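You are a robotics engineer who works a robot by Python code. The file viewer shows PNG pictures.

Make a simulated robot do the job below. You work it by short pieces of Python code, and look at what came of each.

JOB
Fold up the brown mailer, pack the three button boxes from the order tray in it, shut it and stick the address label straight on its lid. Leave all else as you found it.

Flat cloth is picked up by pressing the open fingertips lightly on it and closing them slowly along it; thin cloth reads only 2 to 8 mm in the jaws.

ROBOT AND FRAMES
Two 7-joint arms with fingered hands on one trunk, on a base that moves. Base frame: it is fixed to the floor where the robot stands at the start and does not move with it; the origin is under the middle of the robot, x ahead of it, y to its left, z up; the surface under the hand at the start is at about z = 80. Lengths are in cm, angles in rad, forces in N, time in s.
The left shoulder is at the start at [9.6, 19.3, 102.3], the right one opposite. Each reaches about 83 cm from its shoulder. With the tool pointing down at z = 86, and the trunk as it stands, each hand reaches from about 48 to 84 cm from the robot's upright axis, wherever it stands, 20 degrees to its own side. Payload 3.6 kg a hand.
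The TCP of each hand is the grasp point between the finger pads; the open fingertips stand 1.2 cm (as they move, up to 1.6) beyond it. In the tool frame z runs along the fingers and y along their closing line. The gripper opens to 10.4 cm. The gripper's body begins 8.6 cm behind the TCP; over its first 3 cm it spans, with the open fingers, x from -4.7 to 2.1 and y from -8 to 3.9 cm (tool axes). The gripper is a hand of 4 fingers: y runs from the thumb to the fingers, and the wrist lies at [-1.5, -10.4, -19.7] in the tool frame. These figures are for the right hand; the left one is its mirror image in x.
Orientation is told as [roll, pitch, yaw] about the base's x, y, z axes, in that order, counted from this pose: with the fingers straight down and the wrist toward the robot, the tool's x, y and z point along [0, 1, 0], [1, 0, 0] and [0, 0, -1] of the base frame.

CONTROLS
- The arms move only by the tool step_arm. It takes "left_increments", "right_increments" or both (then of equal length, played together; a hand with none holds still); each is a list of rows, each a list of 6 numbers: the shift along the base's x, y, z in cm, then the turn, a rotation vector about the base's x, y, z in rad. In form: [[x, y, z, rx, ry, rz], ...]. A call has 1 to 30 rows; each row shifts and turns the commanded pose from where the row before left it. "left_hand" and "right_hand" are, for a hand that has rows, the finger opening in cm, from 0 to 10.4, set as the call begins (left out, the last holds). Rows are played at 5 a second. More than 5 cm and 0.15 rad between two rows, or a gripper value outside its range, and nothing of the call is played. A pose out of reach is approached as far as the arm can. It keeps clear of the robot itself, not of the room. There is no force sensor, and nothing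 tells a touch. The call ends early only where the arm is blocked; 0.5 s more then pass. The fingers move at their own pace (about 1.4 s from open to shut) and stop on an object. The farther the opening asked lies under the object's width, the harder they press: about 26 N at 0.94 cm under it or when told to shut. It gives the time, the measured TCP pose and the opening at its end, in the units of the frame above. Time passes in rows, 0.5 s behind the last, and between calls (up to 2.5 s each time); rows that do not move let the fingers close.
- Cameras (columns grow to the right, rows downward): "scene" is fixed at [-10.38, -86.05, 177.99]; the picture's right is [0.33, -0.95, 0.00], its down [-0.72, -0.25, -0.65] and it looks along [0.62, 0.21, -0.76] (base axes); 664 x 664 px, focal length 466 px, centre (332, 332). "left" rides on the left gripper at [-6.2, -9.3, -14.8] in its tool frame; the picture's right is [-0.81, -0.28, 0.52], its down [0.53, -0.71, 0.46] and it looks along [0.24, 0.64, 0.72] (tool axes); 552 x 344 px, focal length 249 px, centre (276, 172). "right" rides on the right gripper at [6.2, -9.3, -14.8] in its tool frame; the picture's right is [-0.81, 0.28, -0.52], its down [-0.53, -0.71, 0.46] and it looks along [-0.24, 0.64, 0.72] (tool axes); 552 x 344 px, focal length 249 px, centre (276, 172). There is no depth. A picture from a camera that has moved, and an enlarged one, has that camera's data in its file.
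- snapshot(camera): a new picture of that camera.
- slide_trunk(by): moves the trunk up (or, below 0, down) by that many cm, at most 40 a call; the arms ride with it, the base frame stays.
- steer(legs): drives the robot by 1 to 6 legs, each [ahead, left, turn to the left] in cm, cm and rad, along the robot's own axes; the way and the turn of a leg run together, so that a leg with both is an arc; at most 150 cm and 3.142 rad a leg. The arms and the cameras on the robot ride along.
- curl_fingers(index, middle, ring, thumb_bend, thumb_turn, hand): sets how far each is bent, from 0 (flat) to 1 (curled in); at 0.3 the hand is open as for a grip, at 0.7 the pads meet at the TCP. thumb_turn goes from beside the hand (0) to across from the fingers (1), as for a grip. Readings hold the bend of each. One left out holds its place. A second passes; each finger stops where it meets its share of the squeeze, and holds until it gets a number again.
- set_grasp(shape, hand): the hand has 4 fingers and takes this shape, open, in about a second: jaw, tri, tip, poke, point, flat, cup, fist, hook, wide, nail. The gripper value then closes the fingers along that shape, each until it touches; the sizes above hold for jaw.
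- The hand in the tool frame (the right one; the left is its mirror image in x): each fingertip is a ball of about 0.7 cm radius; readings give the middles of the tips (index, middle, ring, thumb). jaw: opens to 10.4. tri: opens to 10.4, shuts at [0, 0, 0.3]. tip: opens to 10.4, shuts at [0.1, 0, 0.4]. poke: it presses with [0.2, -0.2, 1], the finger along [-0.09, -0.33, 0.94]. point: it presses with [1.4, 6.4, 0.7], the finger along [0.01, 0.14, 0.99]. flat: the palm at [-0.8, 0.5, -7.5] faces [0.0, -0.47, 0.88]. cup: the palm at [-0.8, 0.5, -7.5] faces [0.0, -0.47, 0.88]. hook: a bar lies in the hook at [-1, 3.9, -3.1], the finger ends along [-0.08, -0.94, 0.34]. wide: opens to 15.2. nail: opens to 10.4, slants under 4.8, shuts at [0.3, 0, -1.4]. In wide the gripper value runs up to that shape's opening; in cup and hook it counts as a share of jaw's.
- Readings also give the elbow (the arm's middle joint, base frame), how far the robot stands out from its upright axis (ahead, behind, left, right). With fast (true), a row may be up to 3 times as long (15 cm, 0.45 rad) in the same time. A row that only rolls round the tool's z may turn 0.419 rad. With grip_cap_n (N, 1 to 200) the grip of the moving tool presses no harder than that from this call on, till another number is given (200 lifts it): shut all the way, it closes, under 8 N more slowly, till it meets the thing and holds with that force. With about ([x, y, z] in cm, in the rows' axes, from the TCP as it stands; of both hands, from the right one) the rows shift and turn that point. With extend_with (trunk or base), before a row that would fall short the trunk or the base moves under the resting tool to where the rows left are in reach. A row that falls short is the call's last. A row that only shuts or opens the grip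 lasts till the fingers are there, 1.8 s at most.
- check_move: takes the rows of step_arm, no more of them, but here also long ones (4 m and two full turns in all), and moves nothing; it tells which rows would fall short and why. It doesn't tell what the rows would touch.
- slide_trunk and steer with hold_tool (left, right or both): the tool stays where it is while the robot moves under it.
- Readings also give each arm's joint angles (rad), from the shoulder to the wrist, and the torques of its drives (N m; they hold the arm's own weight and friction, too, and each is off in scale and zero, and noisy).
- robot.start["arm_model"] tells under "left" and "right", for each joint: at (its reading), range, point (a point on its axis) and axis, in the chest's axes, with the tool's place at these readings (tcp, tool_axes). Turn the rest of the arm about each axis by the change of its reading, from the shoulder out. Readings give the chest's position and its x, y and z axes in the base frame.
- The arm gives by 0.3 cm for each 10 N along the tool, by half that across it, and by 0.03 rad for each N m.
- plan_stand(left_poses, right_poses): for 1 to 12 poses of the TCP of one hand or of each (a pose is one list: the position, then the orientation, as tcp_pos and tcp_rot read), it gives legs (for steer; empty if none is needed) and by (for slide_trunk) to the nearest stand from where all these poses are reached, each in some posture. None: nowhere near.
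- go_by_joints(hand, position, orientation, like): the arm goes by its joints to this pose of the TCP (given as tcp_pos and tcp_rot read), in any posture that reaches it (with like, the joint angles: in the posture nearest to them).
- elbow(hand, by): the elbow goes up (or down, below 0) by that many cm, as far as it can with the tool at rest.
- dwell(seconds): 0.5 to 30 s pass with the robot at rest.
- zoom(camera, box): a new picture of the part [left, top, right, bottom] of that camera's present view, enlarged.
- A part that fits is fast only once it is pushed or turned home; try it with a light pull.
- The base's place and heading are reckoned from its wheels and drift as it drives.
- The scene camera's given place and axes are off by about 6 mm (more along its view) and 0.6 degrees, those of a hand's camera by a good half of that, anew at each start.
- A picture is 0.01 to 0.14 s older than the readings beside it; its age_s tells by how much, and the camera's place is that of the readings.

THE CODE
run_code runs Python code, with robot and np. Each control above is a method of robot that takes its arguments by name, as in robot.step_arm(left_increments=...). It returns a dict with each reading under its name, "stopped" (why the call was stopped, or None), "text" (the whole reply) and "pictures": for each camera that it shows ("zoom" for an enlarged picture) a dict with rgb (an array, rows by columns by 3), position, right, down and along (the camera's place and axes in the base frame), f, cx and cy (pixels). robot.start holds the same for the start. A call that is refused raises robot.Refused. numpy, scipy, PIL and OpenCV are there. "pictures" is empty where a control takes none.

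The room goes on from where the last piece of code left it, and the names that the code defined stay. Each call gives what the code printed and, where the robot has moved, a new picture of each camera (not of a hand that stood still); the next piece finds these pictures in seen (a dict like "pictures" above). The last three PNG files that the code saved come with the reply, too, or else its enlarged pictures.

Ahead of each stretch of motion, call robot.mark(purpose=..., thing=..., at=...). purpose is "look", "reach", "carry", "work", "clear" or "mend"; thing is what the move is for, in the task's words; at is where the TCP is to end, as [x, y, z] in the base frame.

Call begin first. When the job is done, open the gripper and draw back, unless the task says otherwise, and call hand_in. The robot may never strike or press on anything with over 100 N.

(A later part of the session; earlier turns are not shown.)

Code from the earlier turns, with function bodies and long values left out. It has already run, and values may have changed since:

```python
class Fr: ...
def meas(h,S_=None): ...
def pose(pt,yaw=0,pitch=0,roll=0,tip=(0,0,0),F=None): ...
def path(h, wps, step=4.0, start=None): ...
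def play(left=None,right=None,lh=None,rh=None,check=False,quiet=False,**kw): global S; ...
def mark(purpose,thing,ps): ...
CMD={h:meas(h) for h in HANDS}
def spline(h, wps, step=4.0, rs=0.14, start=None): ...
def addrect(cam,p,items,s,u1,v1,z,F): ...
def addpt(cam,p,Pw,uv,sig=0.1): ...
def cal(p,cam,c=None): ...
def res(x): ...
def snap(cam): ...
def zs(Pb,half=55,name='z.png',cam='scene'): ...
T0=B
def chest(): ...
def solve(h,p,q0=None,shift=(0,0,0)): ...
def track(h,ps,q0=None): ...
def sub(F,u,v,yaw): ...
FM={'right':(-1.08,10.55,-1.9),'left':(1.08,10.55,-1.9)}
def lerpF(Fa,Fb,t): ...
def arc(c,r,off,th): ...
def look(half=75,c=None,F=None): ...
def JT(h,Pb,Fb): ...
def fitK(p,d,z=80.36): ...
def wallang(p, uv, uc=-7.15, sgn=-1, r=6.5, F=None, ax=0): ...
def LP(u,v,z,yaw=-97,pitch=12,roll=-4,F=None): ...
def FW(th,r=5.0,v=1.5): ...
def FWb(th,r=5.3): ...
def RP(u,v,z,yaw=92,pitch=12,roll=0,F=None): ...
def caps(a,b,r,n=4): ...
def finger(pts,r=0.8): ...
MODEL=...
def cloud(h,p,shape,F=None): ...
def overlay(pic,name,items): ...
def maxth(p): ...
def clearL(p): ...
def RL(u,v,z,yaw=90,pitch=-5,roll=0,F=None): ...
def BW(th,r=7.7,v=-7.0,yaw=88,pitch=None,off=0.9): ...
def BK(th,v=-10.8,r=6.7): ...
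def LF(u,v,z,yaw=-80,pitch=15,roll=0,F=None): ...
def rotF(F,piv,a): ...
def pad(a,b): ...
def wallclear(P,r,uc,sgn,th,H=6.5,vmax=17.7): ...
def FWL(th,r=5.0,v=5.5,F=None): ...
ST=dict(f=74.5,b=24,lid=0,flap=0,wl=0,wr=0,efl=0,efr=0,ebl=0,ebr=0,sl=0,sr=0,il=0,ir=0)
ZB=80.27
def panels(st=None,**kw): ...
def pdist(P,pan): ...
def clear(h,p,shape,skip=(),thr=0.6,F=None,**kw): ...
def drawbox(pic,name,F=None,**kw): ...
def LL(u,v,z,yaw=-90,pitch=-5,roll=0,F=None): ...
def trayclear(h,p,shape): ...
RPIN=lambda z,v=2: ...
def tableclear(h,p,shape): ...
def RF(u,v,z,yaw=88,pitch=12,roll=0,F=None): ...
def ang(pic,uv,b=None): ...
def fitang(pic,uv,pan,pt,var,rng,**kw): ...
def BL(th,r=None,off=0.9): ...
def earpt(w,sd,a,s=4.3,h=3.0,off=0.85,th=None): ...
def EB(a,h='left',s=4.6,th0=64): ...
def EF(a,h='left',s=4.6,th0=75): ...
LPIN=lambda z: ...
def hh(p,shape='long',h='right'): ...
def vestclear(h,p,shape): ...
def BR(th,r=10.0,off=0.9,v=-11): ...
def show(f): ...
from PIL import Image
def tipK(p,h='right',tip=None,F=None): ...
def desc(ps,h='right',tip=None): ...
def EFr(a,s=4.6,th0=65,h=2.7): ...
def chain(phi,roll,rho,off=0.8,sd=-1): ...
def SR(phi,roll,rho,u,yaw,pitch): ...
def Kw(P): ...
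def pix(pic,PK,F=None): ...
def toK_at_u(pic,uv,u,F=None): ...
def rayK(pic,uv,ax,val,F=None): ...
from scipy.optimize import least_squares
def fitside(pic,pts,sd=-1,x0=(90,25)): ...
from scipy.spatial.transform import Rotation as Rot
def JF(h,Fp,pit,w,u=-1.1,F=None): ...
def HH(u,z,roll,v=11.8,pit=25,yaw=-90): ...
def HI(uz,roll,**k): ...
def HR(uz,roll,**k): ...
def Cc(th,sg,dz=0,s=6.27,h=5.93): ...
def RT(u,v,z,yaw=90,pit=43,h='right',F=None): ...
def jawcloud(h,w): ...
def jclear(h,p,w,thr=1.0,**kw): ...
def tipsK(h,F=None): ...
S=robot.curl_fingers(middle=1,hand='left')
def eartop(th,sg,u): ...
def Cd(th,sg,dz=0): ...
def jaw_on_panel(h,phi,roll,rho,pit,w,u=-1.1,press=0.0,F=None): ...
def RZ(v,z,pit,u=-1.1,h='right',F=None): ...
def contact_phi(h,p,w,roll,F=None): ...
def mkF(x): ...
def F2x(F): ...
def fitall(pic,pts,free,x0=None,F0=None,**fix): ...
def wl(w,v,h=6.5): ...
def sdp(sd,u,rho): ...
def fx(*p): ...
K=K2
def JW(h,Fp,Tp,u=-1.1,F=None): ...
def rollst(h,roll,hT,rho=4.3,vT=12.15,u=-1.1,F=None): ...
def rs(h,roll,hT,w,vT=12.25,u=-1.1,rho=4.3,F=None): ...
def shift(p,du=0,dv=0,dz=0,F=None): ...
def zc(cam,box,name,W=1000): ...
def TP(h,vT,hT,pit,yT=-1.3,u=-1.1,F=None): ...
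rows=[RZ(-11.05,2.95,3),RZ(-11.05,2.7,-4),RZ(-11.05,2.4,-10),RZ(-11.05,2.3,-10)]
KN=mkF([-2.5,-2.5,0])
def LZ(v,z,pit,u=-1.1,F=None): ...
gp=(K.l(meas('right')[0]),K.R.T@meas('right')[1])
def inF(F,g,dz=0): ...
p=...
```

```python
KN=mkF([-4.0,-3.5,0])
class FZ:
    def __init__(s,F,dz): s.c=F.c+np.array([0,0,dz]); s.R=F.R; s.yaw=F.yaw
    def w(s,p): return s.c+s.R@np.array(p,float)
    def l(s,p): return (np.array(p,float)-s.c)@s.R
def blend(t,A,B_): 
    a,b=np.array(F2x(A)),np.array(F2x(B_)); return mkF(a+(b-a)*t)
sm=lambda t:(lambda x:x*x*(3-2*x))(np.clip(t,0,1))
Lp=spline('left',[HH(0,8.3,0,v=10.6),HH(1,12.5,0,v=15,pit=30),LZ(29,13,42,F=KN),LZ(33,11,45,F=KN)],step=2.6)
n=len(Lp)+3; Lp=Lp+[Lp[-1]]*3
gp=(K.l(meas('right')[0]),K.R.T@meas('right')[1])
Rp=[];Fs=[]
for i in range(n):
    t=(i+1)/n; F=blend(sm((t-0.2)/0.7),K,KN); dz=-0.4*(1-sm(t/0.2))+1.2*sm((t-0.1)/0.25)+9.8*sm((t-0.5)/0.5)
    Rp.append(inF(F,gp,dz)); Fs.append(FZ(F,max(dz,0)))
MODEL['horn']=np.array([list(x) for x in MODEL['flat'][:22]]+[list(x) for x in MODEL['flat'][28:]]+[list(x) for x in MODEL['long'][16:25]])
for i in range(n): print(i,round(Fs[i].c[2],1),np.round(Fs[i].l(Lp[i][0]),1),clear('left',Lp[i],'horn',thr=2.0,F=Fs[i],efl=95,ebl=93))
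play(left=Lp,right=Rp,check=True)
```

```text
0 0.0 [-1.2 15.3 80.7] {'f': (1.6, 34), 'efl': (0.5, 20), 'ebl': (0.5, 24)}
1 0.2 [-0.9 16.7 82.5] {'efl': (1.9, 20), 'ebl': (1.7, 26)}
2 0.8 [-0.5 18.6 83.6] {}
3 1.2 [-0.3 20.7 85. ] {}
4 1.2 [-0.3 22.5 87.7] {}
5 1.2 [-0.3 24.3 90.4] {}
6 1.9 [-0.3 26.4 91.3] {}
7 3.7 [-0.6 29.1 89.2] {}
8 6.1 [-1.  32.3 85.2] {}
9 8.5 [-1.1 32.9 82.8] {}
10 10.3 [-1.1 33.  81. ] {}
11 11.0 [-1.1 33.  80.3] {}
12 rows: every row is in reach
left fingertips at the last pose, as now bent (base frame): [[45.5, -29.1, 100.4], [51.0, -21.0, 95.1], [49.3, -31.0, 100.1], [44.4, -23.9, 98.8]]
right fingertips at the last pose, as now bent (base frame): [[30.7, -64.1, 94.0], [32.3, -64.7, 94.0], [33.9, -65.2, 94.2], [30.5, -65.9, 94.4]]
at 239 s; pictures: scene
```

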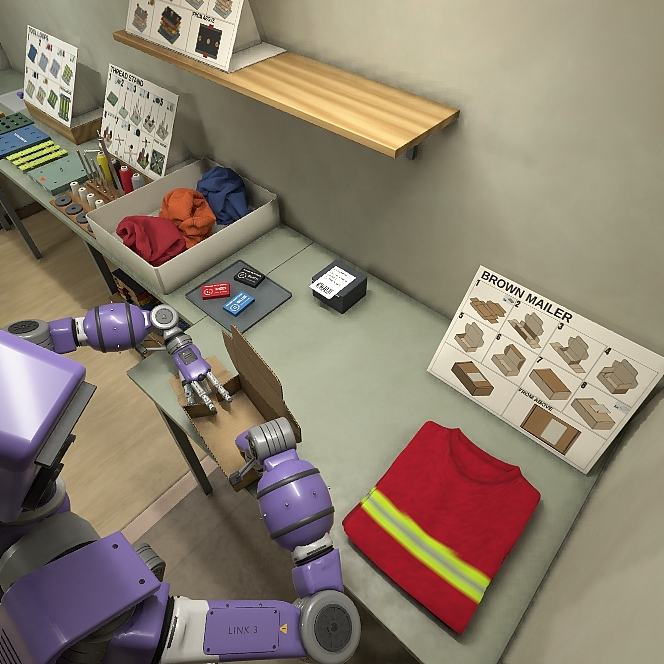

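```python
mark('carry','brown mailer',Rp); play(left=Lp,right=Rp)
S=robot.set_grasp(shape='jaw',hand='left')
K_old=K; K=KN; KA=FZ(KN,11.0)
print(tipsK('left'),tipsK('right'))
z=look(110,(0,0,95)); drawbox(z,'o.png',F=KA)
```

```text
t 241.7 stopped None
left fingers open 3.87 tcp [-5.21 29.41 91.32] err [-0.11 -0.09  0.05] rerr [-0.32  0.04  0.13] elb [-31.93  44.49  99.68]
   idx [-6.18 24.42 99.83] thb [-9.06 28.74 98.74] tool [-0.99, 9.55, -2.44] [-3.86, 5.73, -4.75] q [ 1.51  1.02 -0.83  1.01  2.65 -1.69 -1.61]
right jaw open 1.14 tcp [ -4.86 -14.59  94.32] err [0.15 0.06 0.12] rerr [ 0.    0.17 -0.  ] elb [-23.21 -38.32 102.86]
   idx [ -5.78 -13.34  93.81] thb [ -5.1  -15.14  94.34] tool [0.92, 1.32, 0.29] [0.24, -0.54, 0.08] q [ 1.83  0.71 -0.88  1.66  1.67 -1.7  -0.66]
[[-1.79, 28.44, 15.29], [-0.13, 29.12, 14.29], [1.58, 28.58, 15.42], [-2.11, 36.25, 7.12]] [[-1.46, -9.87, 13.38], [0.16, -9.87, 13.59], [1.85, -9.89, 13.81], [-0.99, -11.53, 14.06]]
Traceback (most recent call last):
  File "code155", line 6, in <module>
    z=look(110,(0,0,95)); drawbox(z,'o.png',F=KA)
                          ~~~~~~~^^^^^^^^^^^^^^^^
  File "code70", line 40, in drawbox
    W=(F or K).w(np.array([o+a*ex+b*ey for a,b in poly]))
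  File "code154", line 5, in w
    def w(s,p): return s.c+s.R@np.array(p,float)
                           ~~~^~~~~~~~~~~~~~~~~~
ValueError: matmul: Input operand 1 has a mismatch in its core dimension 0, with gufunc signature (n?,k),(k,m?)->(n?,m?) (size 4 is different from 3)
at 243 s; pictures: scene, right, left, z1.png
```

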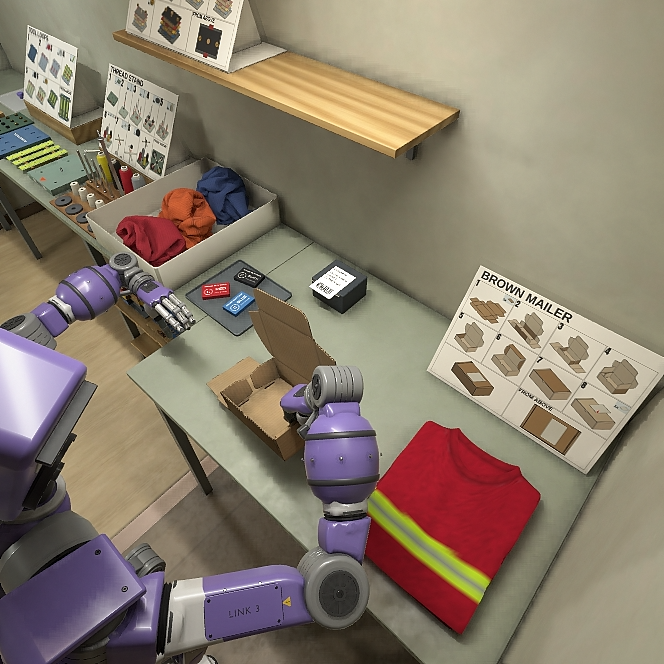

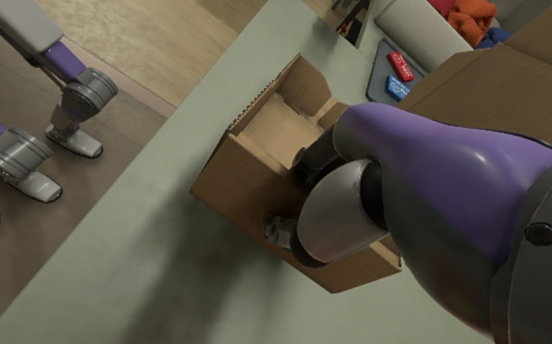

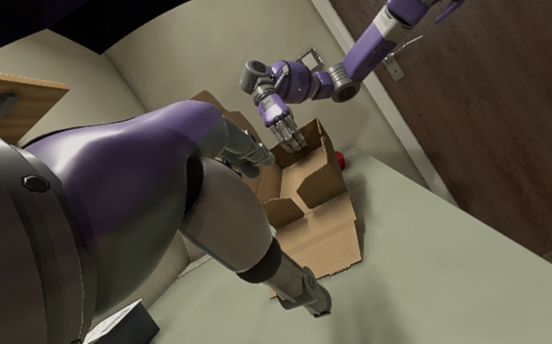

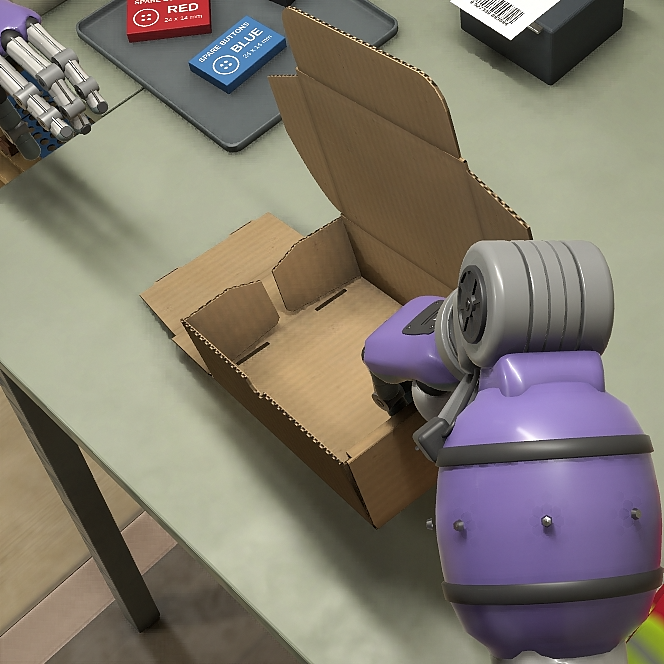

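```python
FZ.w=lambda s,p: s.c+np.array(p,float)@s.R.T
a,sc=zc('left',[255,105,365,205],'r2.png')
b,sc=zc('left',[230,100,390,320],'r3.png',W=900)
print(S['right_fingertips'],S['right_bend'])
print('panel tip',rayK(z,(140,296),2,80.3),rayK(z,(270,214),2,80.3))
```

```text
[[0.6, 1.3, 0.41], [-1.01, 1.26, 0.19], [-2.7, 1.21, -0.04], [0.13, -0.45, 0.02]] [0.65, 0.67, 0.67, 0.68, 1.0]
panel tip [-2.87 22.86 80.3 ] [10.2 21.3 80.3]
at 243 s; pictures: r2.png, r3.png
```

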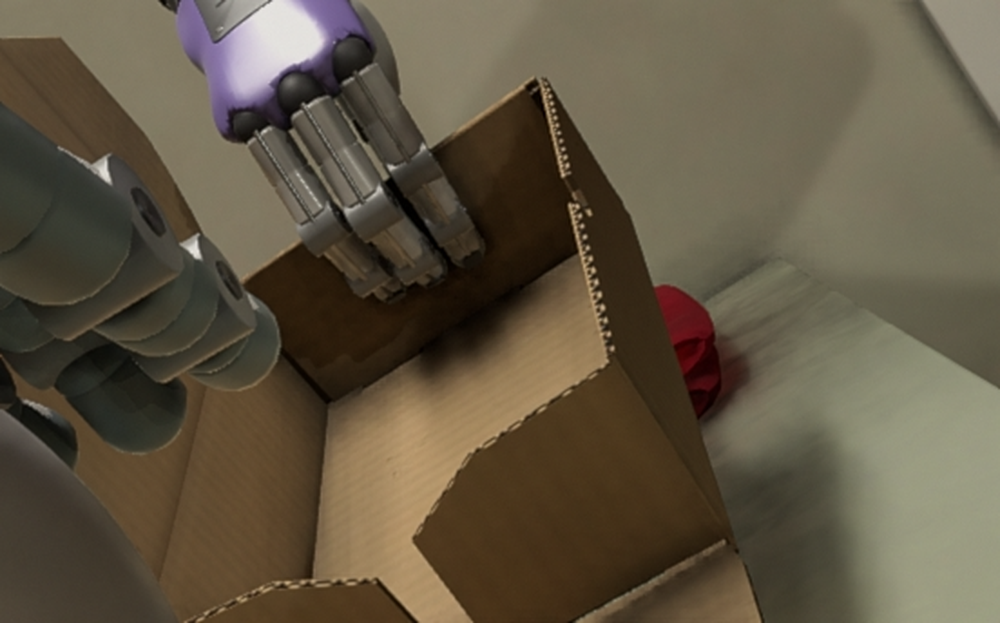

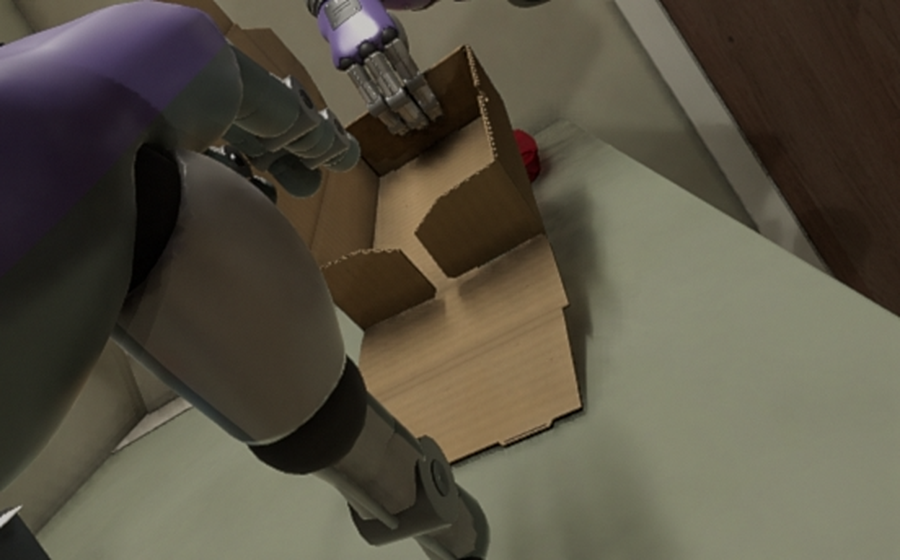

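```python
class F6:
    def __init__(s,x):
        s.x=np.array(x,float); F=mkF(x[:3]); s.R=F.R@Rot.from_euler('xy',[x[4],x[5]],degrees=True).as_matrix(); s.yaw=F.yaw
        s.c=F.c+np.array([0,0,ZB+x[3]])-s.R@np.array([0,0,ZB])
    def w(s,p): return s.c+np.array(p,float)@s.R.T
    def l(s,p): return (np.array(p,float)-s.c)@s.R
def fit6(pts,free,x0,**fix):
    names=list(free)
    def f(x):
        F=F6(x[:6]); P=dict(fix); P.update(dict(zip(names,x[6:]))); r=[]
        for g,uv,pic in pts: r+=list(pix(pic,g(P),F)-np.array(uv))
        return r
    s=least_squares(f,list(x0)+[free[n] for n in names])
    print('T0',np.round(s.x[:6],2),dict(zip(names,np.round(s.x[6:],1).tolist())),'res',np.round(s.fun,1).tolist())
    return F6(s.x[:6])
pts=[(fx(-7.27,-11.35,80.2),(375,528),z),(wl('f',-11.03),(346,463),z),(wl('f',11.03),(181,322),z),(wl('b',11.03),(343,215),z),(fx(7.05,11.0,80.36),(361,277),z),
     (sdp(1,-6.55,6.3),(140,296),z),(sdp(1,6.55,6.3),(270,214),z),(sdp(1,-7.27,-6.55),(173,340),z),(fx(3.76,10.64,80.36),(331,300),z),(fx(-3.76,10.64,80.36),(255,353),z)]
KT=fit6(pts,dict(f=86,b=86,phi=0),[-3,-3,-5,7,-18,0],roll=0)
drawbox(z,'o.png',F=KT,sl=0,efl=88,ebl=88)
for v in (11.3,14,17,20,24.8): print(v,np.round(T0.l(KT.w((-7.2,v,80.17))),1))
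```

```text
T0 [ -2.51  -4.5   -5.93   6.5  -18.38   0.44] {'f': 86.1, 'b': 87.4, 'phi': 2.6} res [2.6, 0.6, -2.5, 0.2, 1.6, -1.8, -0.4, -0.7, -0.1, 0.0, 1.0, 0.3, -1.7, 0.5, 0.0, -1.4, 0.1, 1.0, -0.7, 1.1]
11.3 [-8.6  6.9 83.2]
14 [-8.3  9.4 82.3]
17 [-8.1 12.3 81.4]
20 [-7.8 15.1 80.4]
24.8 [-7.3 19.6 78.9]
at 243 s; pictures: o.png
```

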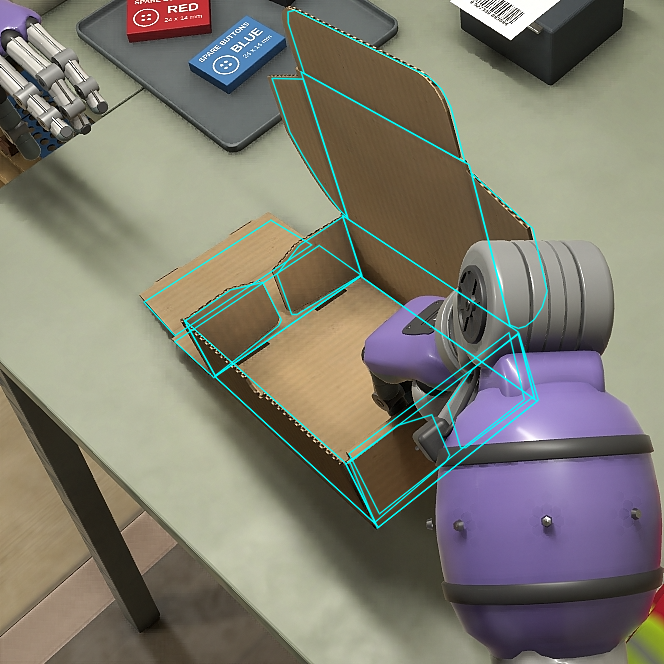

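```python
def fit6(pts,free,x0,extra=None,**fix):
    names=list(free)
    def f(x):
        F=F6(x[:6]); P=dict(fix); P.update(dict(zip(names,x[6:]))); r=[]
        for g,uv,pic in pts: r+=list(pix(pic,g(P),F)-np.array(uv))
        if extra: r+=list(extra(F,P))
        return r
    s=least_squares(f,list(x0)+[free[n] for n in names])
    print('T0',np.round(s.x[:6],2),dict(zip(names,np.round(s.x[6:],1).tolist())),'res',np.round(s.fun,1).tolist())
    return F6(s.x[:6])
pm=meas('right'); gc=pm[0]+pm[1]@np.array([0.2,0.42,0.2])
KT=fit6(pts,dict(f=86,b=86,phi=0),[-3,-3,-5,7,-18,0],extra=lambda F,P:[20*(F.w(sdp(1,0,6.6)(P))[2]-80.27),20*(F.l(gc)[1]+11.0)],roll=0)
print(np.round(KT.l(gc)-[0,0,ZB],2))
for v in (11.3,14,17,20,24.8): print(v,np.round(T0.l(KT.w((-7.2,v,80.17))),1))
KF=mkF(KT.x[:3])
def LFm(u,v,z,yaw,pit,F=None): return pose((u,v,z),yaw,pit,tip=FM['left'],F=F or K)
ST.update(efl=88,ebl=88,f=86,b=87)
Li=spline('left',[LFm(-9,22,90,-70,28,KF),LFm(-11,17.5,83.5,-55,15,KF),LFm(-9.6,15.6,81.2,-52,12,KF)],step=3.5)
Lj=path('left',[LFm(-7.6,13.2,81.15,-52,12,KF),LFm(-5.6,12.2,81.6,-54,13,KF),LFm(-4.6,13.2,83.6,-60,17,KF)],step=1.6,start=Li[-1])
for p in Li+Lj: print(np.round(tipK(p,'left',FM['left'],KF),1),clear('left',p,'flat',thr=1.2,F=KT,sl=2.5),tableclear('left',p,'flat'))
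play(left=Li+Lj,check=True)
```

```text
T0 [ -2.78  -4.95  -5.97   7.34 -18.8    0.44] {'f': 86.4, 'b': 88.0, 'phi': 3.1} res [2.9, 1.4, -2.6, -0.4, 1.0, -2.1, -0.7, -1.1, 0.8, -0.1, 0.2, 0.0, -1.5, -0.3, -0.6, -1.1, 0.8, 1.1, -0.7, 1.6, -0.6, 0.3]
[ -1.35 -10.98   3.  ]
11.3 [-8.9  6.4 83.9]
14 [-8.6  8.9 83.1]
17 [-8.3 11.8 82.1]
20 [-8.  14.6 81.1]
24.8 [-7.6 19.1 79.6]
[-5.6 26.3 97. ] {} 11.5
[-7.  24.5 94.1] {} 10.3
[-8.4 22.8 91.3] {} 9.2
[-9.6 21.1 88.7] {} 7.5
[-10.9  19.2  86.3] {} 5.3
[-11.1  17.6  83.8] {} 2.9
[-9.6 15.6 81.2] {'sl': (0.5, 33), 'il': (0.6, 33)} 0.2
[-8.6 14.4 81.2] {'sl': (-0.0, 33), 'il': (0.5, 33)} 0.2
[-7.6 13.2 81.2] {'sl': (-0.5, 32), 'il': (0.2, 32)} 0.2
[-6.6 12.7 81.4] {'sl': (-0.8, 32), 'il': (0.3, 30)} 0.4
[-5.6 12.2 81.6] {'sl': (-0.8, 32), 'il': (0.1, 30)} 0.6
[-5.1 12.7 82.6] {'base': (1.0, 21), 'sl': (-0.9, 33), 'il': (1.0, 32)} 1.6
[-4.6 13.2 83.6] {'sl': (-0.6, 27)} 2.6
13 rows: every row is in reach
left fingertips at the last pose, as now bent (base frame): [[37.4, -39.7, 80.3], [39.1, -39.8, 80.2], [40.7, -39.7, 80.6], [37.8, -28.4, 77.0]]
at 243 s; pictures: scene
```

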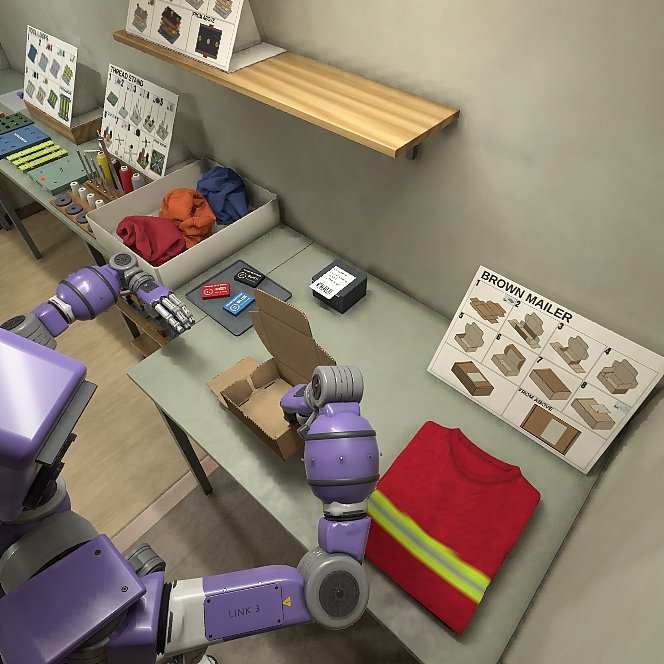

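```python
Li=spline('left',[LFm(-9,22,90,-70,28,KF),LFm(-11.2,16.8,83.5,-55,15,KF),LFm(-9.8,14.4,81.3,-52,12,KF)],step=3.5)
Lj=path('left',[LFm(-7.6,12.0,81.25,-52,12,KF),LFm(-5.6,10.9,81.6,-54,13,KF),LFm(-4.6,12.4,83.6,-60,17,KF)],step=1.7,start=Li[-1])
mark('reach','brown mailer left side wall',Lj)
S=robot.set_grasp(shape='flat',hand='left')
play(left=Li+Lj); print(tipsK('left',KF))
z=look(110,(0,0,90))
```

```text
t 247.1 stopped None
left flat open 0.04 tcp [-10.8   15.95  78.86] err [ 0.13 -0.18  0.16] rerr [-0.23 -0.22 -0.1 ] elb [-39.83  47.3   98.04]
   idx [-8.46  7.93 83.68] thb [-12.91  10.69  85.04] tool [-1.1, 9.34, -2.14] [-4.04, 5.61, -4.73] q [ 1.04  1.2  -0.75  2.03  1.76 -0.69 -0.77]
right jaw open 1.08 tcp [ -4.84 -14.59  94.43] err [0.17 0.06 0.23] rerr [0.11 0.17 0.11] elb [-23.1  -38.48 102.92]
   idx [ -5.31 -13.44  93.76] thb [ -5.01 -15.16  94.44] tool [0.47, 1.25, 0.47] [0.17, -0.56, 0.09] q [ 1.84  0.71 -0.9   1.66  1.68 -1.68 -0.66]
[[-6.99, 12.22, 3.41], [-4.47, 12.26, 3.65], [-3.11, 14.06, 3.77], [-11.7, 14.51, 4.77]]
at 247 s; pictures: scene, left, z1.png
```

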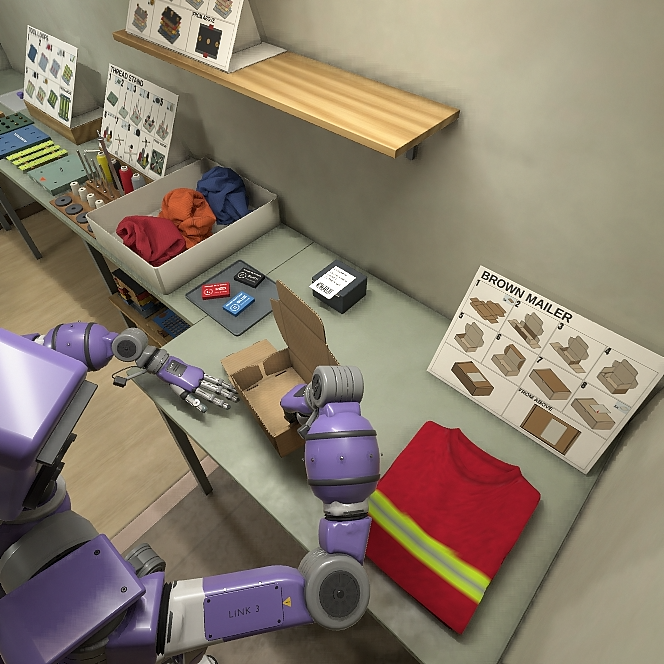

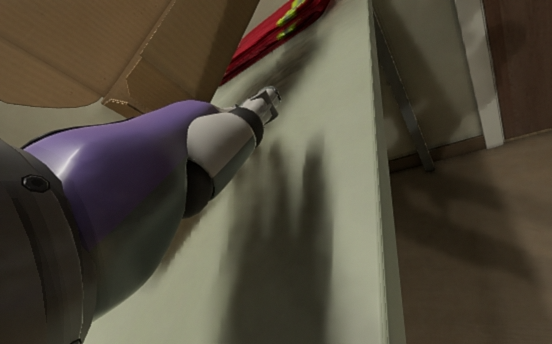

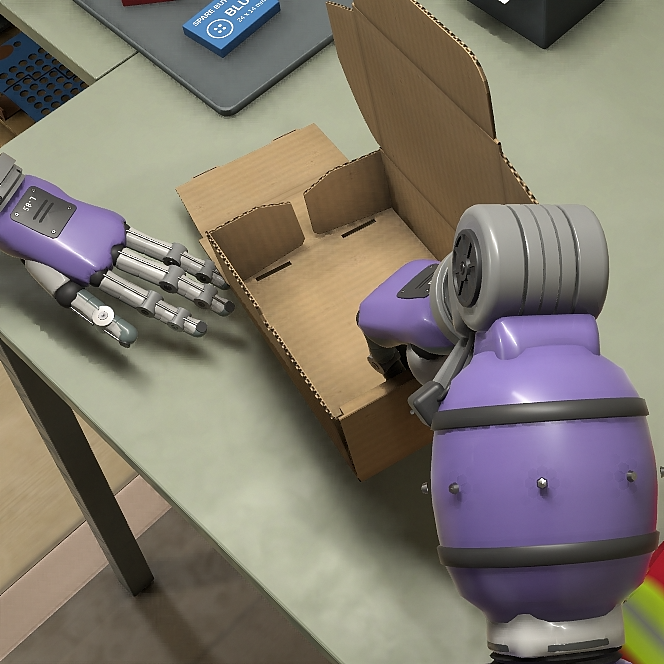

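```python
pts=[(fx(-7.27,-11.35,80.2),(360,481),z),(wl('f',-11.03),(336,419),z),(wl('f',11.03),(207,235),z),(wl('b',11.03),(382,149),z),(fx(7.05,11.0,80.36),(393,209),z),
     (sdp(1,-6.55,6.3),(176,189),z),(sdp(1,6.55,6.3),(315,124),z),(fx(3.76,10.64,80.36),(359,229),z),(fx(-3.76,10.64,80.36),(273,272),z)]
pm=meas('right'); gc=pm[0]+pm[1]@np.array([0.2,0.42,0.2])
KT=fit6(pts,dict(f=86,b=86,phi=0),[-1,-4,-16,8,-15,0],extra=lambda F,P:[20*(F.l(gc)[1]+11.0),10*(F.l(gc)[2]-ZB-3.0),5*(F.l(gc)[0]+1.35)],roll=0)
drawbox(z,'o.png',F=KT,sl=3)
pl=meas('left')
for t in S['left_fingertips']: print(np.round(KT.l(pl[0]+pl[1]@np.array(t))-[0,0,ZB],2))
for v in (11.3,14,17,20,24.8): print(v,np.round(T0.l(KT.w((-7.2,v,80.17))),1))
p=snap('right'); Image.fromarray(p['rgb']).resize((1104,688),Image.LANCZOS).save('r.png')
```

```text
T0 [ -1.07  -4.99 -15.23   8.3  -13.36  -0.35] {'f': 86.6, 'b': 87.9, 'phi': 3.4} res [1.0, 1.4, -1.7, -1.2, -0.2, -2.3, -0.7, -1.6, -0.0, 0.4, -0.2, 0.3, -1.1, 0.0, 0.3, 0.9, 1.9, 0.9, 0.6, 1.6, -0.1]
[-10.56  11.35  -2.26]
[-8.08 11.73 -1.94]
[-7.02 13.64 -1.36]
[-15.57  12.49  -0.56]
11.3 [-5.1  7.5 85.8]
14 [-4.4 10.  85.2]
17 [-3.6 12.8 84.5]
20 [-2.9 15.6 83.8]
24.8 [-1.6 20.2 82.7]
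at 247 s; pictures: o.png, r.png
```

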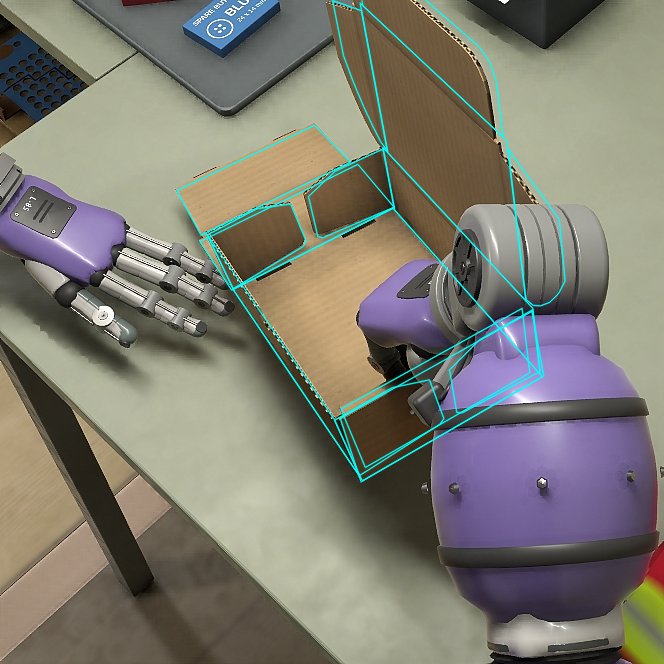

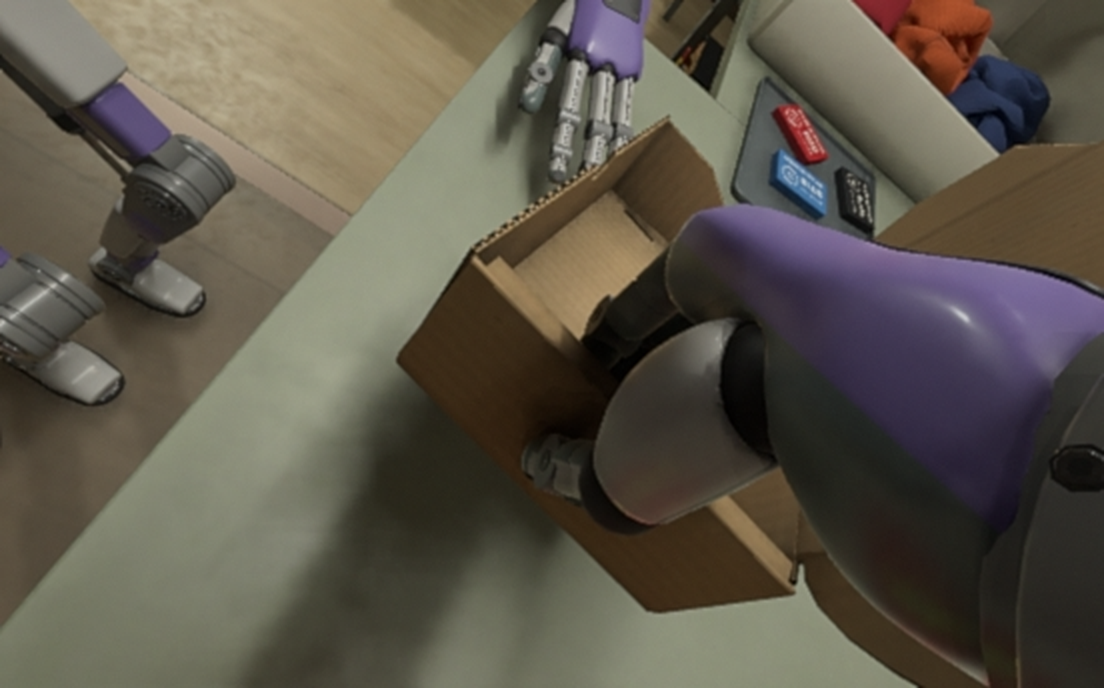

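```python
KF=mkF(KT.x[:3])
lt=tipK(CMD['left'],'left',FM['left'],KF); print(lt, np.round(KN.l(CMD['right'][0])-[0,0,ZB],2))
n=9
Lk=path('left',[LFm(lt[0]+1.2,lt[1]+0.3,83.9,-52,28,KF)],step=0.3)[:]
Lk=spline('left',[LFm(lt[0]+0.4,lt[1],83.8,-51,25,KF),LFm(lt[0]+1.3,lt[1]+0.3,83.9,-52,28,KF)],step=0.55)
def RG(u,v,z,yaw,pit): return pose((u,v,ZB+z),yaw,pit,tip=(0,0,0),F=KN)
Rk=spline('right',[RG(-1.0,-11.15,9,93,-9),RG(-1.0,-11.15,4.5,96,-7),RG(-1.0,-11.15,2.75,97,-6)],step=1.6)
print(len(Lk),len(Rk),[tableclear('left',p,'flat') for p in Lk])
mark('carry','brown mailer',Rk); play(left=Lk,right=Rk); print(tipsK('left',KF))
z=look(110,(0,0,87))
```

```text
[-8.2  11.08 83.6 ] [ -1.01 -11.15  13.93]
6 7 [2.6, 2.7, 2.7, 2.5, 2.3, 2.2]
t 248.9 stopped None
left flat open 0.04 tcp [-9.06 15.1  77.25] err [-0.07 -0.06 -0.02] rerr [ 0.13 -0.06  0.09] elb [-39.93  45.79  94.56]
   idx [-7.27  7.98 83.51] thb [-11.73  11.    84.05] tool [-1.1, 9.34, -2.14] [-4.04, 5.61, -4.73] q [ 0.9   1.09 -0.64  1.87  2.04 -0.67 -1.16]
right jaw open 1.04 tcp [ -5.05 -14.65  83.47] err [-0.05 -0.    0.45] rerr [ 0.6  -0.33 -0.4 ] elb [-25.63 -38.78  97.6 ]
   idx [ -5.93 -13.53  83.04] thb [ -5.45 -15.55  83.37] tool [0.75, 1.25, 0.31] [0.5, -0.83, 0.18] q [ 1.6   0.74 -0.91  1.63  1.62 -1.51 -0.94]
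[[-9.39, 10.89, 3.24], [-7.17, 11.37, 3.16], [-5.84, 13.57, 3.27], [-14.49, 12.62, 3.78]]
at 249 s; pictures: scene, right, left, z1.png
```

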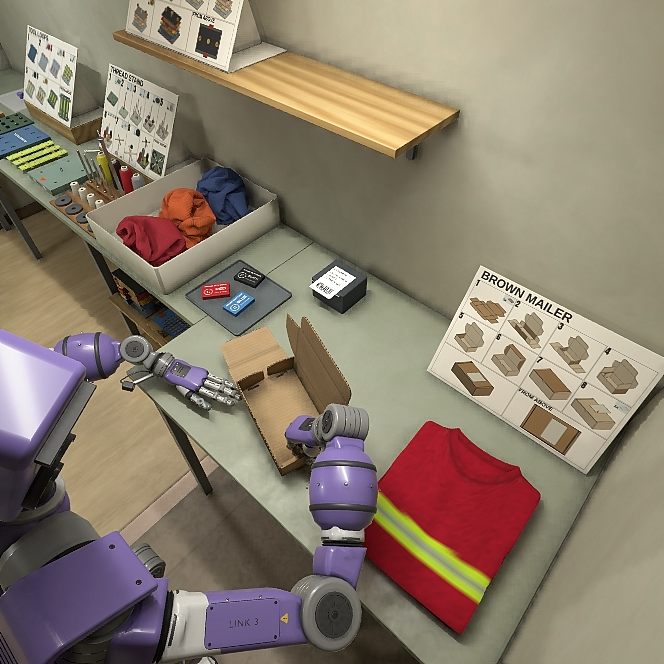

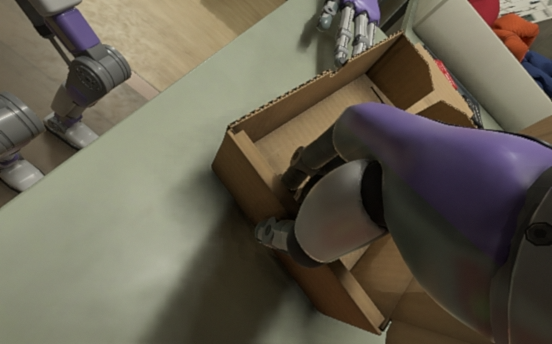

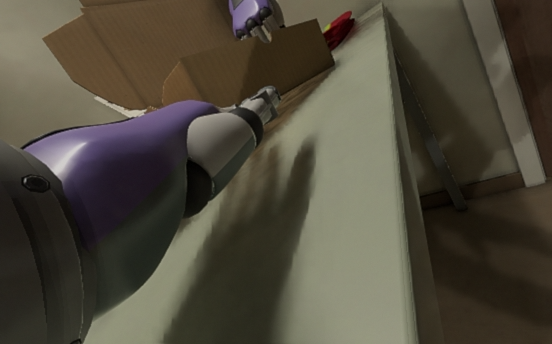

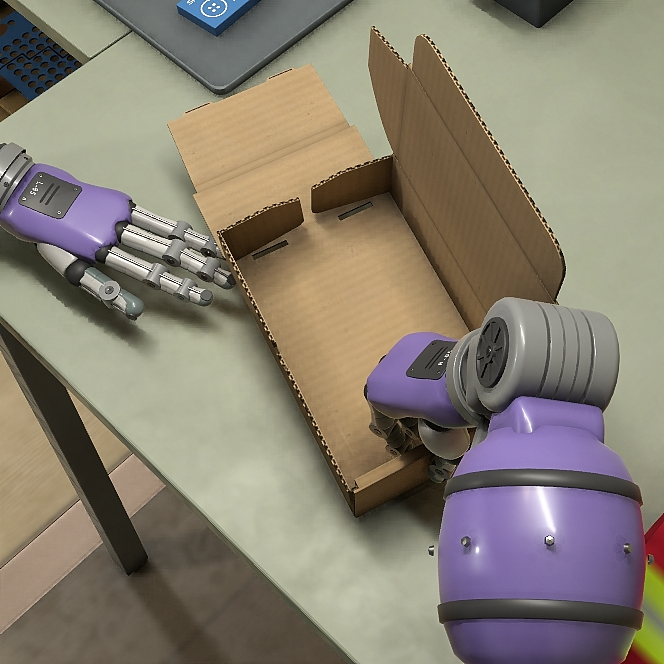

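```python
pts=[(fx(-7.27,-11.35,80.2),(355,517),z),(wl('f',-11.03),(351,488),z),(wl('f',11.03),(218,236),z),(wl('b',11.03),(393,156),z),(fx(7.05,11.0,80.36),(390,193),z),
     (sdp(1,-6.55,6.3),(167,124),z),(sdp(1,6.55,6.3),(310,64),z),(fx(3.76,10.64,80.36),(356,211),z),(fx(-3.76,10.64,80.36),(270,250),z),(sdp(1,-7.27,-6.55),(193,195),z)]
KT=fit6(pts,dict(f=86,b=86,phi=0),[-1,-4,-16,2,9,0],extra=lambda F,P:[20*(F.w((-7.2,-11.35,80.17))[2]-80.16),20*(F.w((7.2,-11.35,80.17))[2]-80.16)],roll=0)
pl=meas('left')
for t in S['left_fingertips']: print(np.round(KT.l(pl[0]+pl[1]@np.array(t))-[0,0,ZB],2))
pm=meas('right')
for t in S['right_fingertips']: print(np.round(KT.l(pm[0]+pm[1]@np.array(t))-[0,0,ZB],2))
for v in (-11.3,11.3,17,24.8): print(v,np.round(T0.l(KT.w((-7.2,v,80.17))),1),np.round(T0.l(KT.w((7.2,v,80.17))),1))
```

```text
T0 [ -0.68  -4.03 -17.54   1.97  10.07   0.11] {'f': 86.6, 'b': 89.5, 'phi': 4.4} res [1.2, 0.4, -0.9, 1.6, 0.1, -3.6, -1.0, -2.2, -0.7, -0.4, -0.0, -0.3, 0.3, -0.3, -0.5, 1.6, 1.1, 1.6, 0.2, 1.2, 0.1, -0.4]
[-9.9   9.54 -0.42]
[-7.7  10.09 -0.59]
[-6.46 12.33 -0.88]
[-15.07  11.14  -0.17]
[ -2.14 -10.34   2.65]
[-0.34 -9.93  3.08]
[ 1.27 -9.58  3.17]
[ -1.08 -12.03   3.28]
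-11.3 [-10.9 -12.4  80.2] [  2.8 -16.8  80.1]
11.3 [-4.2  8.8 84.1] [ 9.5  4.4 84.1]
17 [-2.5 14.1 85.1] [11.2  9.8 85.1]
24.8 [-0.2 21.4 86.5] [13.6 17.1 86.5]
at 249 s; pictures: none, as the robot has not moved
```

```python
x,y,hd=S['robot x, y, heading']; RB=Fr((x,y),hd); print('robot in T0',np.round(T0.l(RB.c),1),np.degrees(hd-T0.yaw))
r=robot.zoom(camera='scene',box=[0,364,300,664]); zz=cal(r['pictures']['zoom']) if False else None
zz=zs(T0.l(RB.w((10,0,70))),150,'z2.png')
p=snap('scene')
for name,uv in (('kneeL',(147,566)),('kneeR',(192,634))):
    print(name,[np.round(rayK(p,uv,2,h,F=RB),0).tolist() for h in (30,40,50,60,70)])
print('chest',np.round(RB.l(S['chest position']),1))
```

```text
robot in T0 [-55.4  -0.4   0. ] -0.15650119654514674
kneeL [[11.0, 17.0, 30.0], [12.0, 12.0, 40.0], [12.0, 8.0, 50.0], [13.0, 3.0, 60.0], [14.0, -1.0, 70.0]]
kneeR [[10.0, -7.0, 30.0], [10.0, -10.0, 40.0], [11.0, -13.0, 50.0], [12.0, -15.0, 60.0], [13.0, -18.0, 70.0]]
chest [  6.1   0.1 110.1]
at 249 s; pictures: z2.png
```

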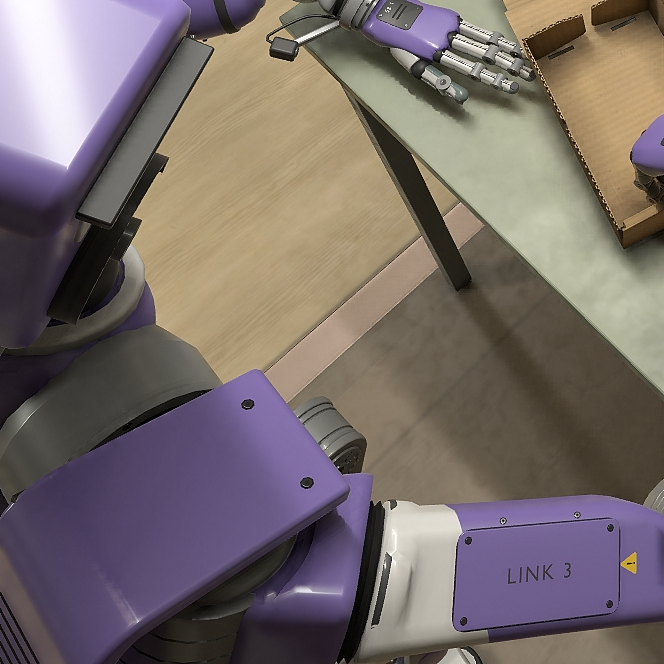

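```python
KF=mkF(KT.x[:3]); K=Fr(KF.w((0,0.17,0))[:2],KF.yaw)
Lm=spline('left',[LFm(-6.3,12.8,83.75,-52,28),LFm(-3.8,16.5,84.0,-57,28),LFm(-2.2,19.8,84.3,-62,28)],step=1.6)
for p in Lm: print(np.round(tipK(p,'left',FM['left']),1),clear('left',p,'flat',thr=0.5,F=KT,sl=4.4),tableclear('left',p,'flat'))
Rm=path('right',[RZ(-11.0,3.0,-5,u=-1.0),RZ(-9.4,2.8,-4),RZ(-8.55,2.2,-4),RZ(-8.5,0.6,-4)],step=1.0)
for p in Rm: print(np.round(K.l(p[0])-[0,0,ZB],1),round(np.degrees(np.arctan2(p[1][1,1],p[1][0,1])-K.yaw)))
play(left=Lm,check=True)
mark('reach','brown mailer left side wall',Lm); play(left=Lm,quiet=True); print(tipsK('left'))
z=look(110,(0,0,87))
```

```text
[-7.  11.2 83.8] {'base': (-0.4, 27), 'f': (-0.3, 27), 'efl': (-0.0, 27), 'sl': (-0.4, 27)} 2.1
[-6.5 12.4 83.8] {'sl': (-0.1, 27)} 2.1
[-5.9 13.4 83.8] {'sl': (0.2, 27)} 2.1
[-5.2 14.5 83.8] {'sl': (0.2, 21)} 2.1
[-4.5 15.5 83.9] {'sl': (0.3, 21)} 2.2
[-3.8 16.5 84. ] {'sl': (0.5, 21)} 2.3
[-3.2 17.6 84.1] {} 2.4
[-2.7 18.7 84.2] {} 2.5
[-2.2 19.8 84.3] {} 2.6
[ -0.9 -11.4   2.8] 108
[ -1.  -11.3   2.9] 102
[ -1.  -11.1   2.9] 96
[ -1. -11.   3.] 90
[ -1.  -10.2   2.9] 90
[-1.1 -9.4  2.8] 90
[-1.1 -9.   2.5] 90
[-1.1 -8.6  2.2] 90
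[-1.1 -8.5  1.4] 90
[-1.1 -8.5  0.6] 90
9 rows: every row is in reach
left fingertips at the last pose, as now bent (base frame): [[48.6, -39.1, 84.1], [50.3, -40.6, 84.1], [52.8, -40.3, 84.2], [46.7, -34.1, 84.6]]
[[-4.7, 19.59, 3.75], [-2.14, 19.67, 4.4], [-0.76, 21.54, 4.8], [-9.42, 22.3, 4.31]]
at 251 s; pictures: scene, left, z1.png
```

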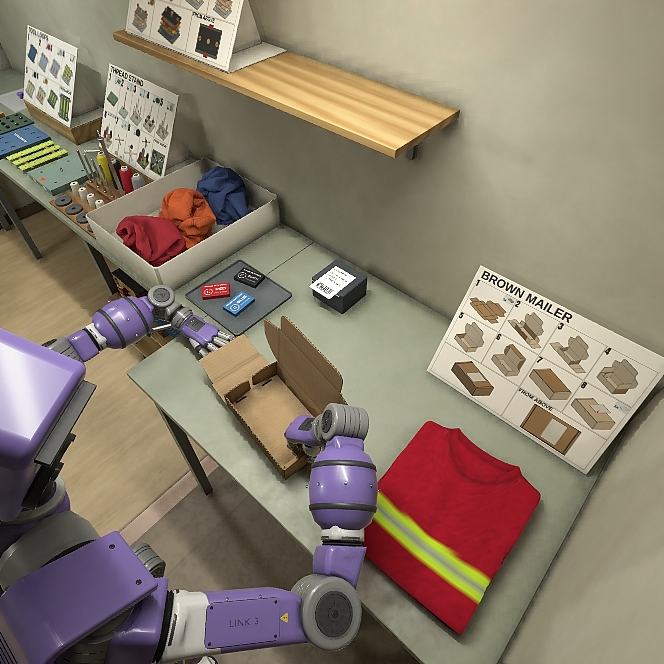

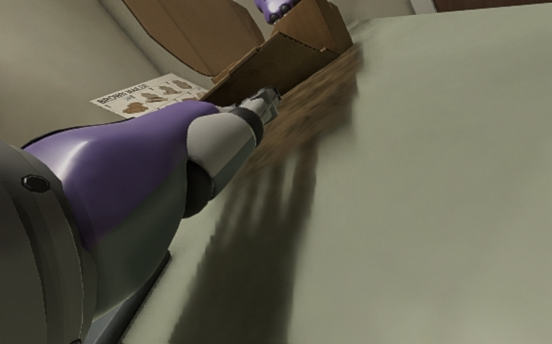

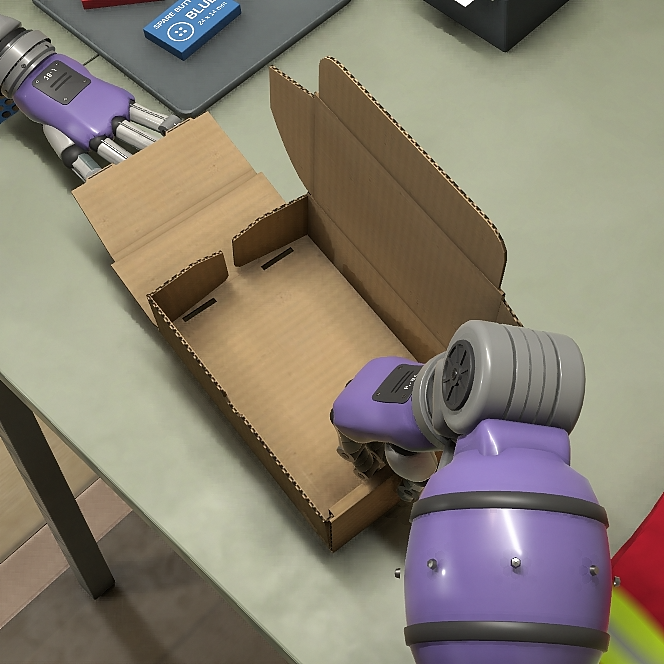

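```python
pts=[(fx(-7.27,-11.35,80.2),(332,552),z),(wl('f',-11.03),(325,522),z),(wl('f',11.03),(148,296),z),(wl('b',11.03),(309,194),z),(fx(7.05,11.0,80.36),(307,235),z),
     (sdp(1,-6.55,6.3),(72,192),z),(sdp(1,6.55,6.3),(208,111),z),(fx(3.76,10.64,80.36),(278,258),z),(fx(-3.76,10.64,80.36),(199,309),z),(sdp(1,-7.27,-6.55),(111,264),z)]
KT=fit6(pts,dict(f=86,b=86,phi=0),[-1,-4,-8,2,9,0],extra=lambda F,P:[20*(F.w((-7.2,-11.35,80.17))[2]-80.16),20*(F.w((7.2,-11.35,80.17))[2]-80.16)],roll=0)
KF=mkF(KT.x[:3]); K=Fr(KF.w((0,0.12,0))[:2],KF.yaw)
print(tipsK('left'),tipsK('right'))
```

```text
T0 [-2.5  -3.39 -7.42  1.37  7.02  0.11] {'f': 86.2, 'b': 89.3, 'phi': 12.9} res [0.1, 1.4, 0.0, -0.1, -0.7, -0.9, -1.2, -1.9, 0.8, -0.5, -0.4, -0.4, -0.4, 0.4, -0.1, 0.9, 1.3, 0.9, 0.7, -0.2, 0.1, -0.4]
[[0.73, 19.76, 3.75], [3.27, 19.39, 4.4], [4.96, 20.98, 4.8], [-3.44, 23.25, 4.31]] [[-1.96, -10.66, 2.6], [-0.25, -10.53, 2.97], [1.42, -10.52, 3.34], [-1.04, -12.45, 3.05]]
at 251 s; pictures: none, as the robot has not moved
```

```python
Rm=path('right',[RZ(-11.3,3.0,-5,u=-1.0),RZ(-9.5,2.8,-4),RZ(-8.55,2.1,-4),RZ(-8.5,0.55,-4)],step=1.1)
Lm=spline('left',[LFm(2.2,19.6,84.5,-74,28),LFm(1.0,19.8,84.8,-78,28)],step=0.45)
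print(len(Rm),len(Lm))
mark('work','brown mailer base',Rm); play(left=Lm,right=Rm,rh=6.0); print(tipsK('left'),tipsK('right'))
z=look(110,(0,0,85))
a,_=zc('right',[150,80,420,320],'r2.png')
```

```text
8 4
t 253.4 stopped None
left flat open 0.04 tcp [-0.74 24.42 78.4 ] err [-0.05 -0.13  0.23] rerr [ 0.17 -0.24  0.2 ] elb [-29.11  39.69  94.25]
   idx [-1.26 17.17 84.58] thb [-4.57 21.34 85.18] tool [-1.09, 9.24, -2.11] [-4.04, 5.61, -4.73] q [ 1.37  0.79 -0.66  0.98  2.11 -1.5  -1.61]
right jaw open 5.74 tcp [ -4.54 -11.4   81.56] err [0.14 0.15 0.74] rerr [ 1.08 -0.02  0.22] elb [-26.53 -38.94  96.24]
   idx [-4.71 -8.   81.08] thb [ -4.98 -15.16  81.46] tool [0.59, 3.38, 0.31] [-0.03, -3.77, 0.29] q [ 1.54  0.73 -0.93  1.7   1.51 -1.34 -0.68]
[[-1.42, 20.42, 4.31], [1.02, 19.68, 4.25], [3.01, 21.03, 4.84], [-5.24, 24.13, 4.91]] [[-1.59, -4.97, 0.81], [0.07, -4.84, 0.79], [1.86, -4.67, 0.95], [-0.94, -12.11, 1.19]]
at 254 s; pictures: scene, right, left, z1.png, r2.png
```

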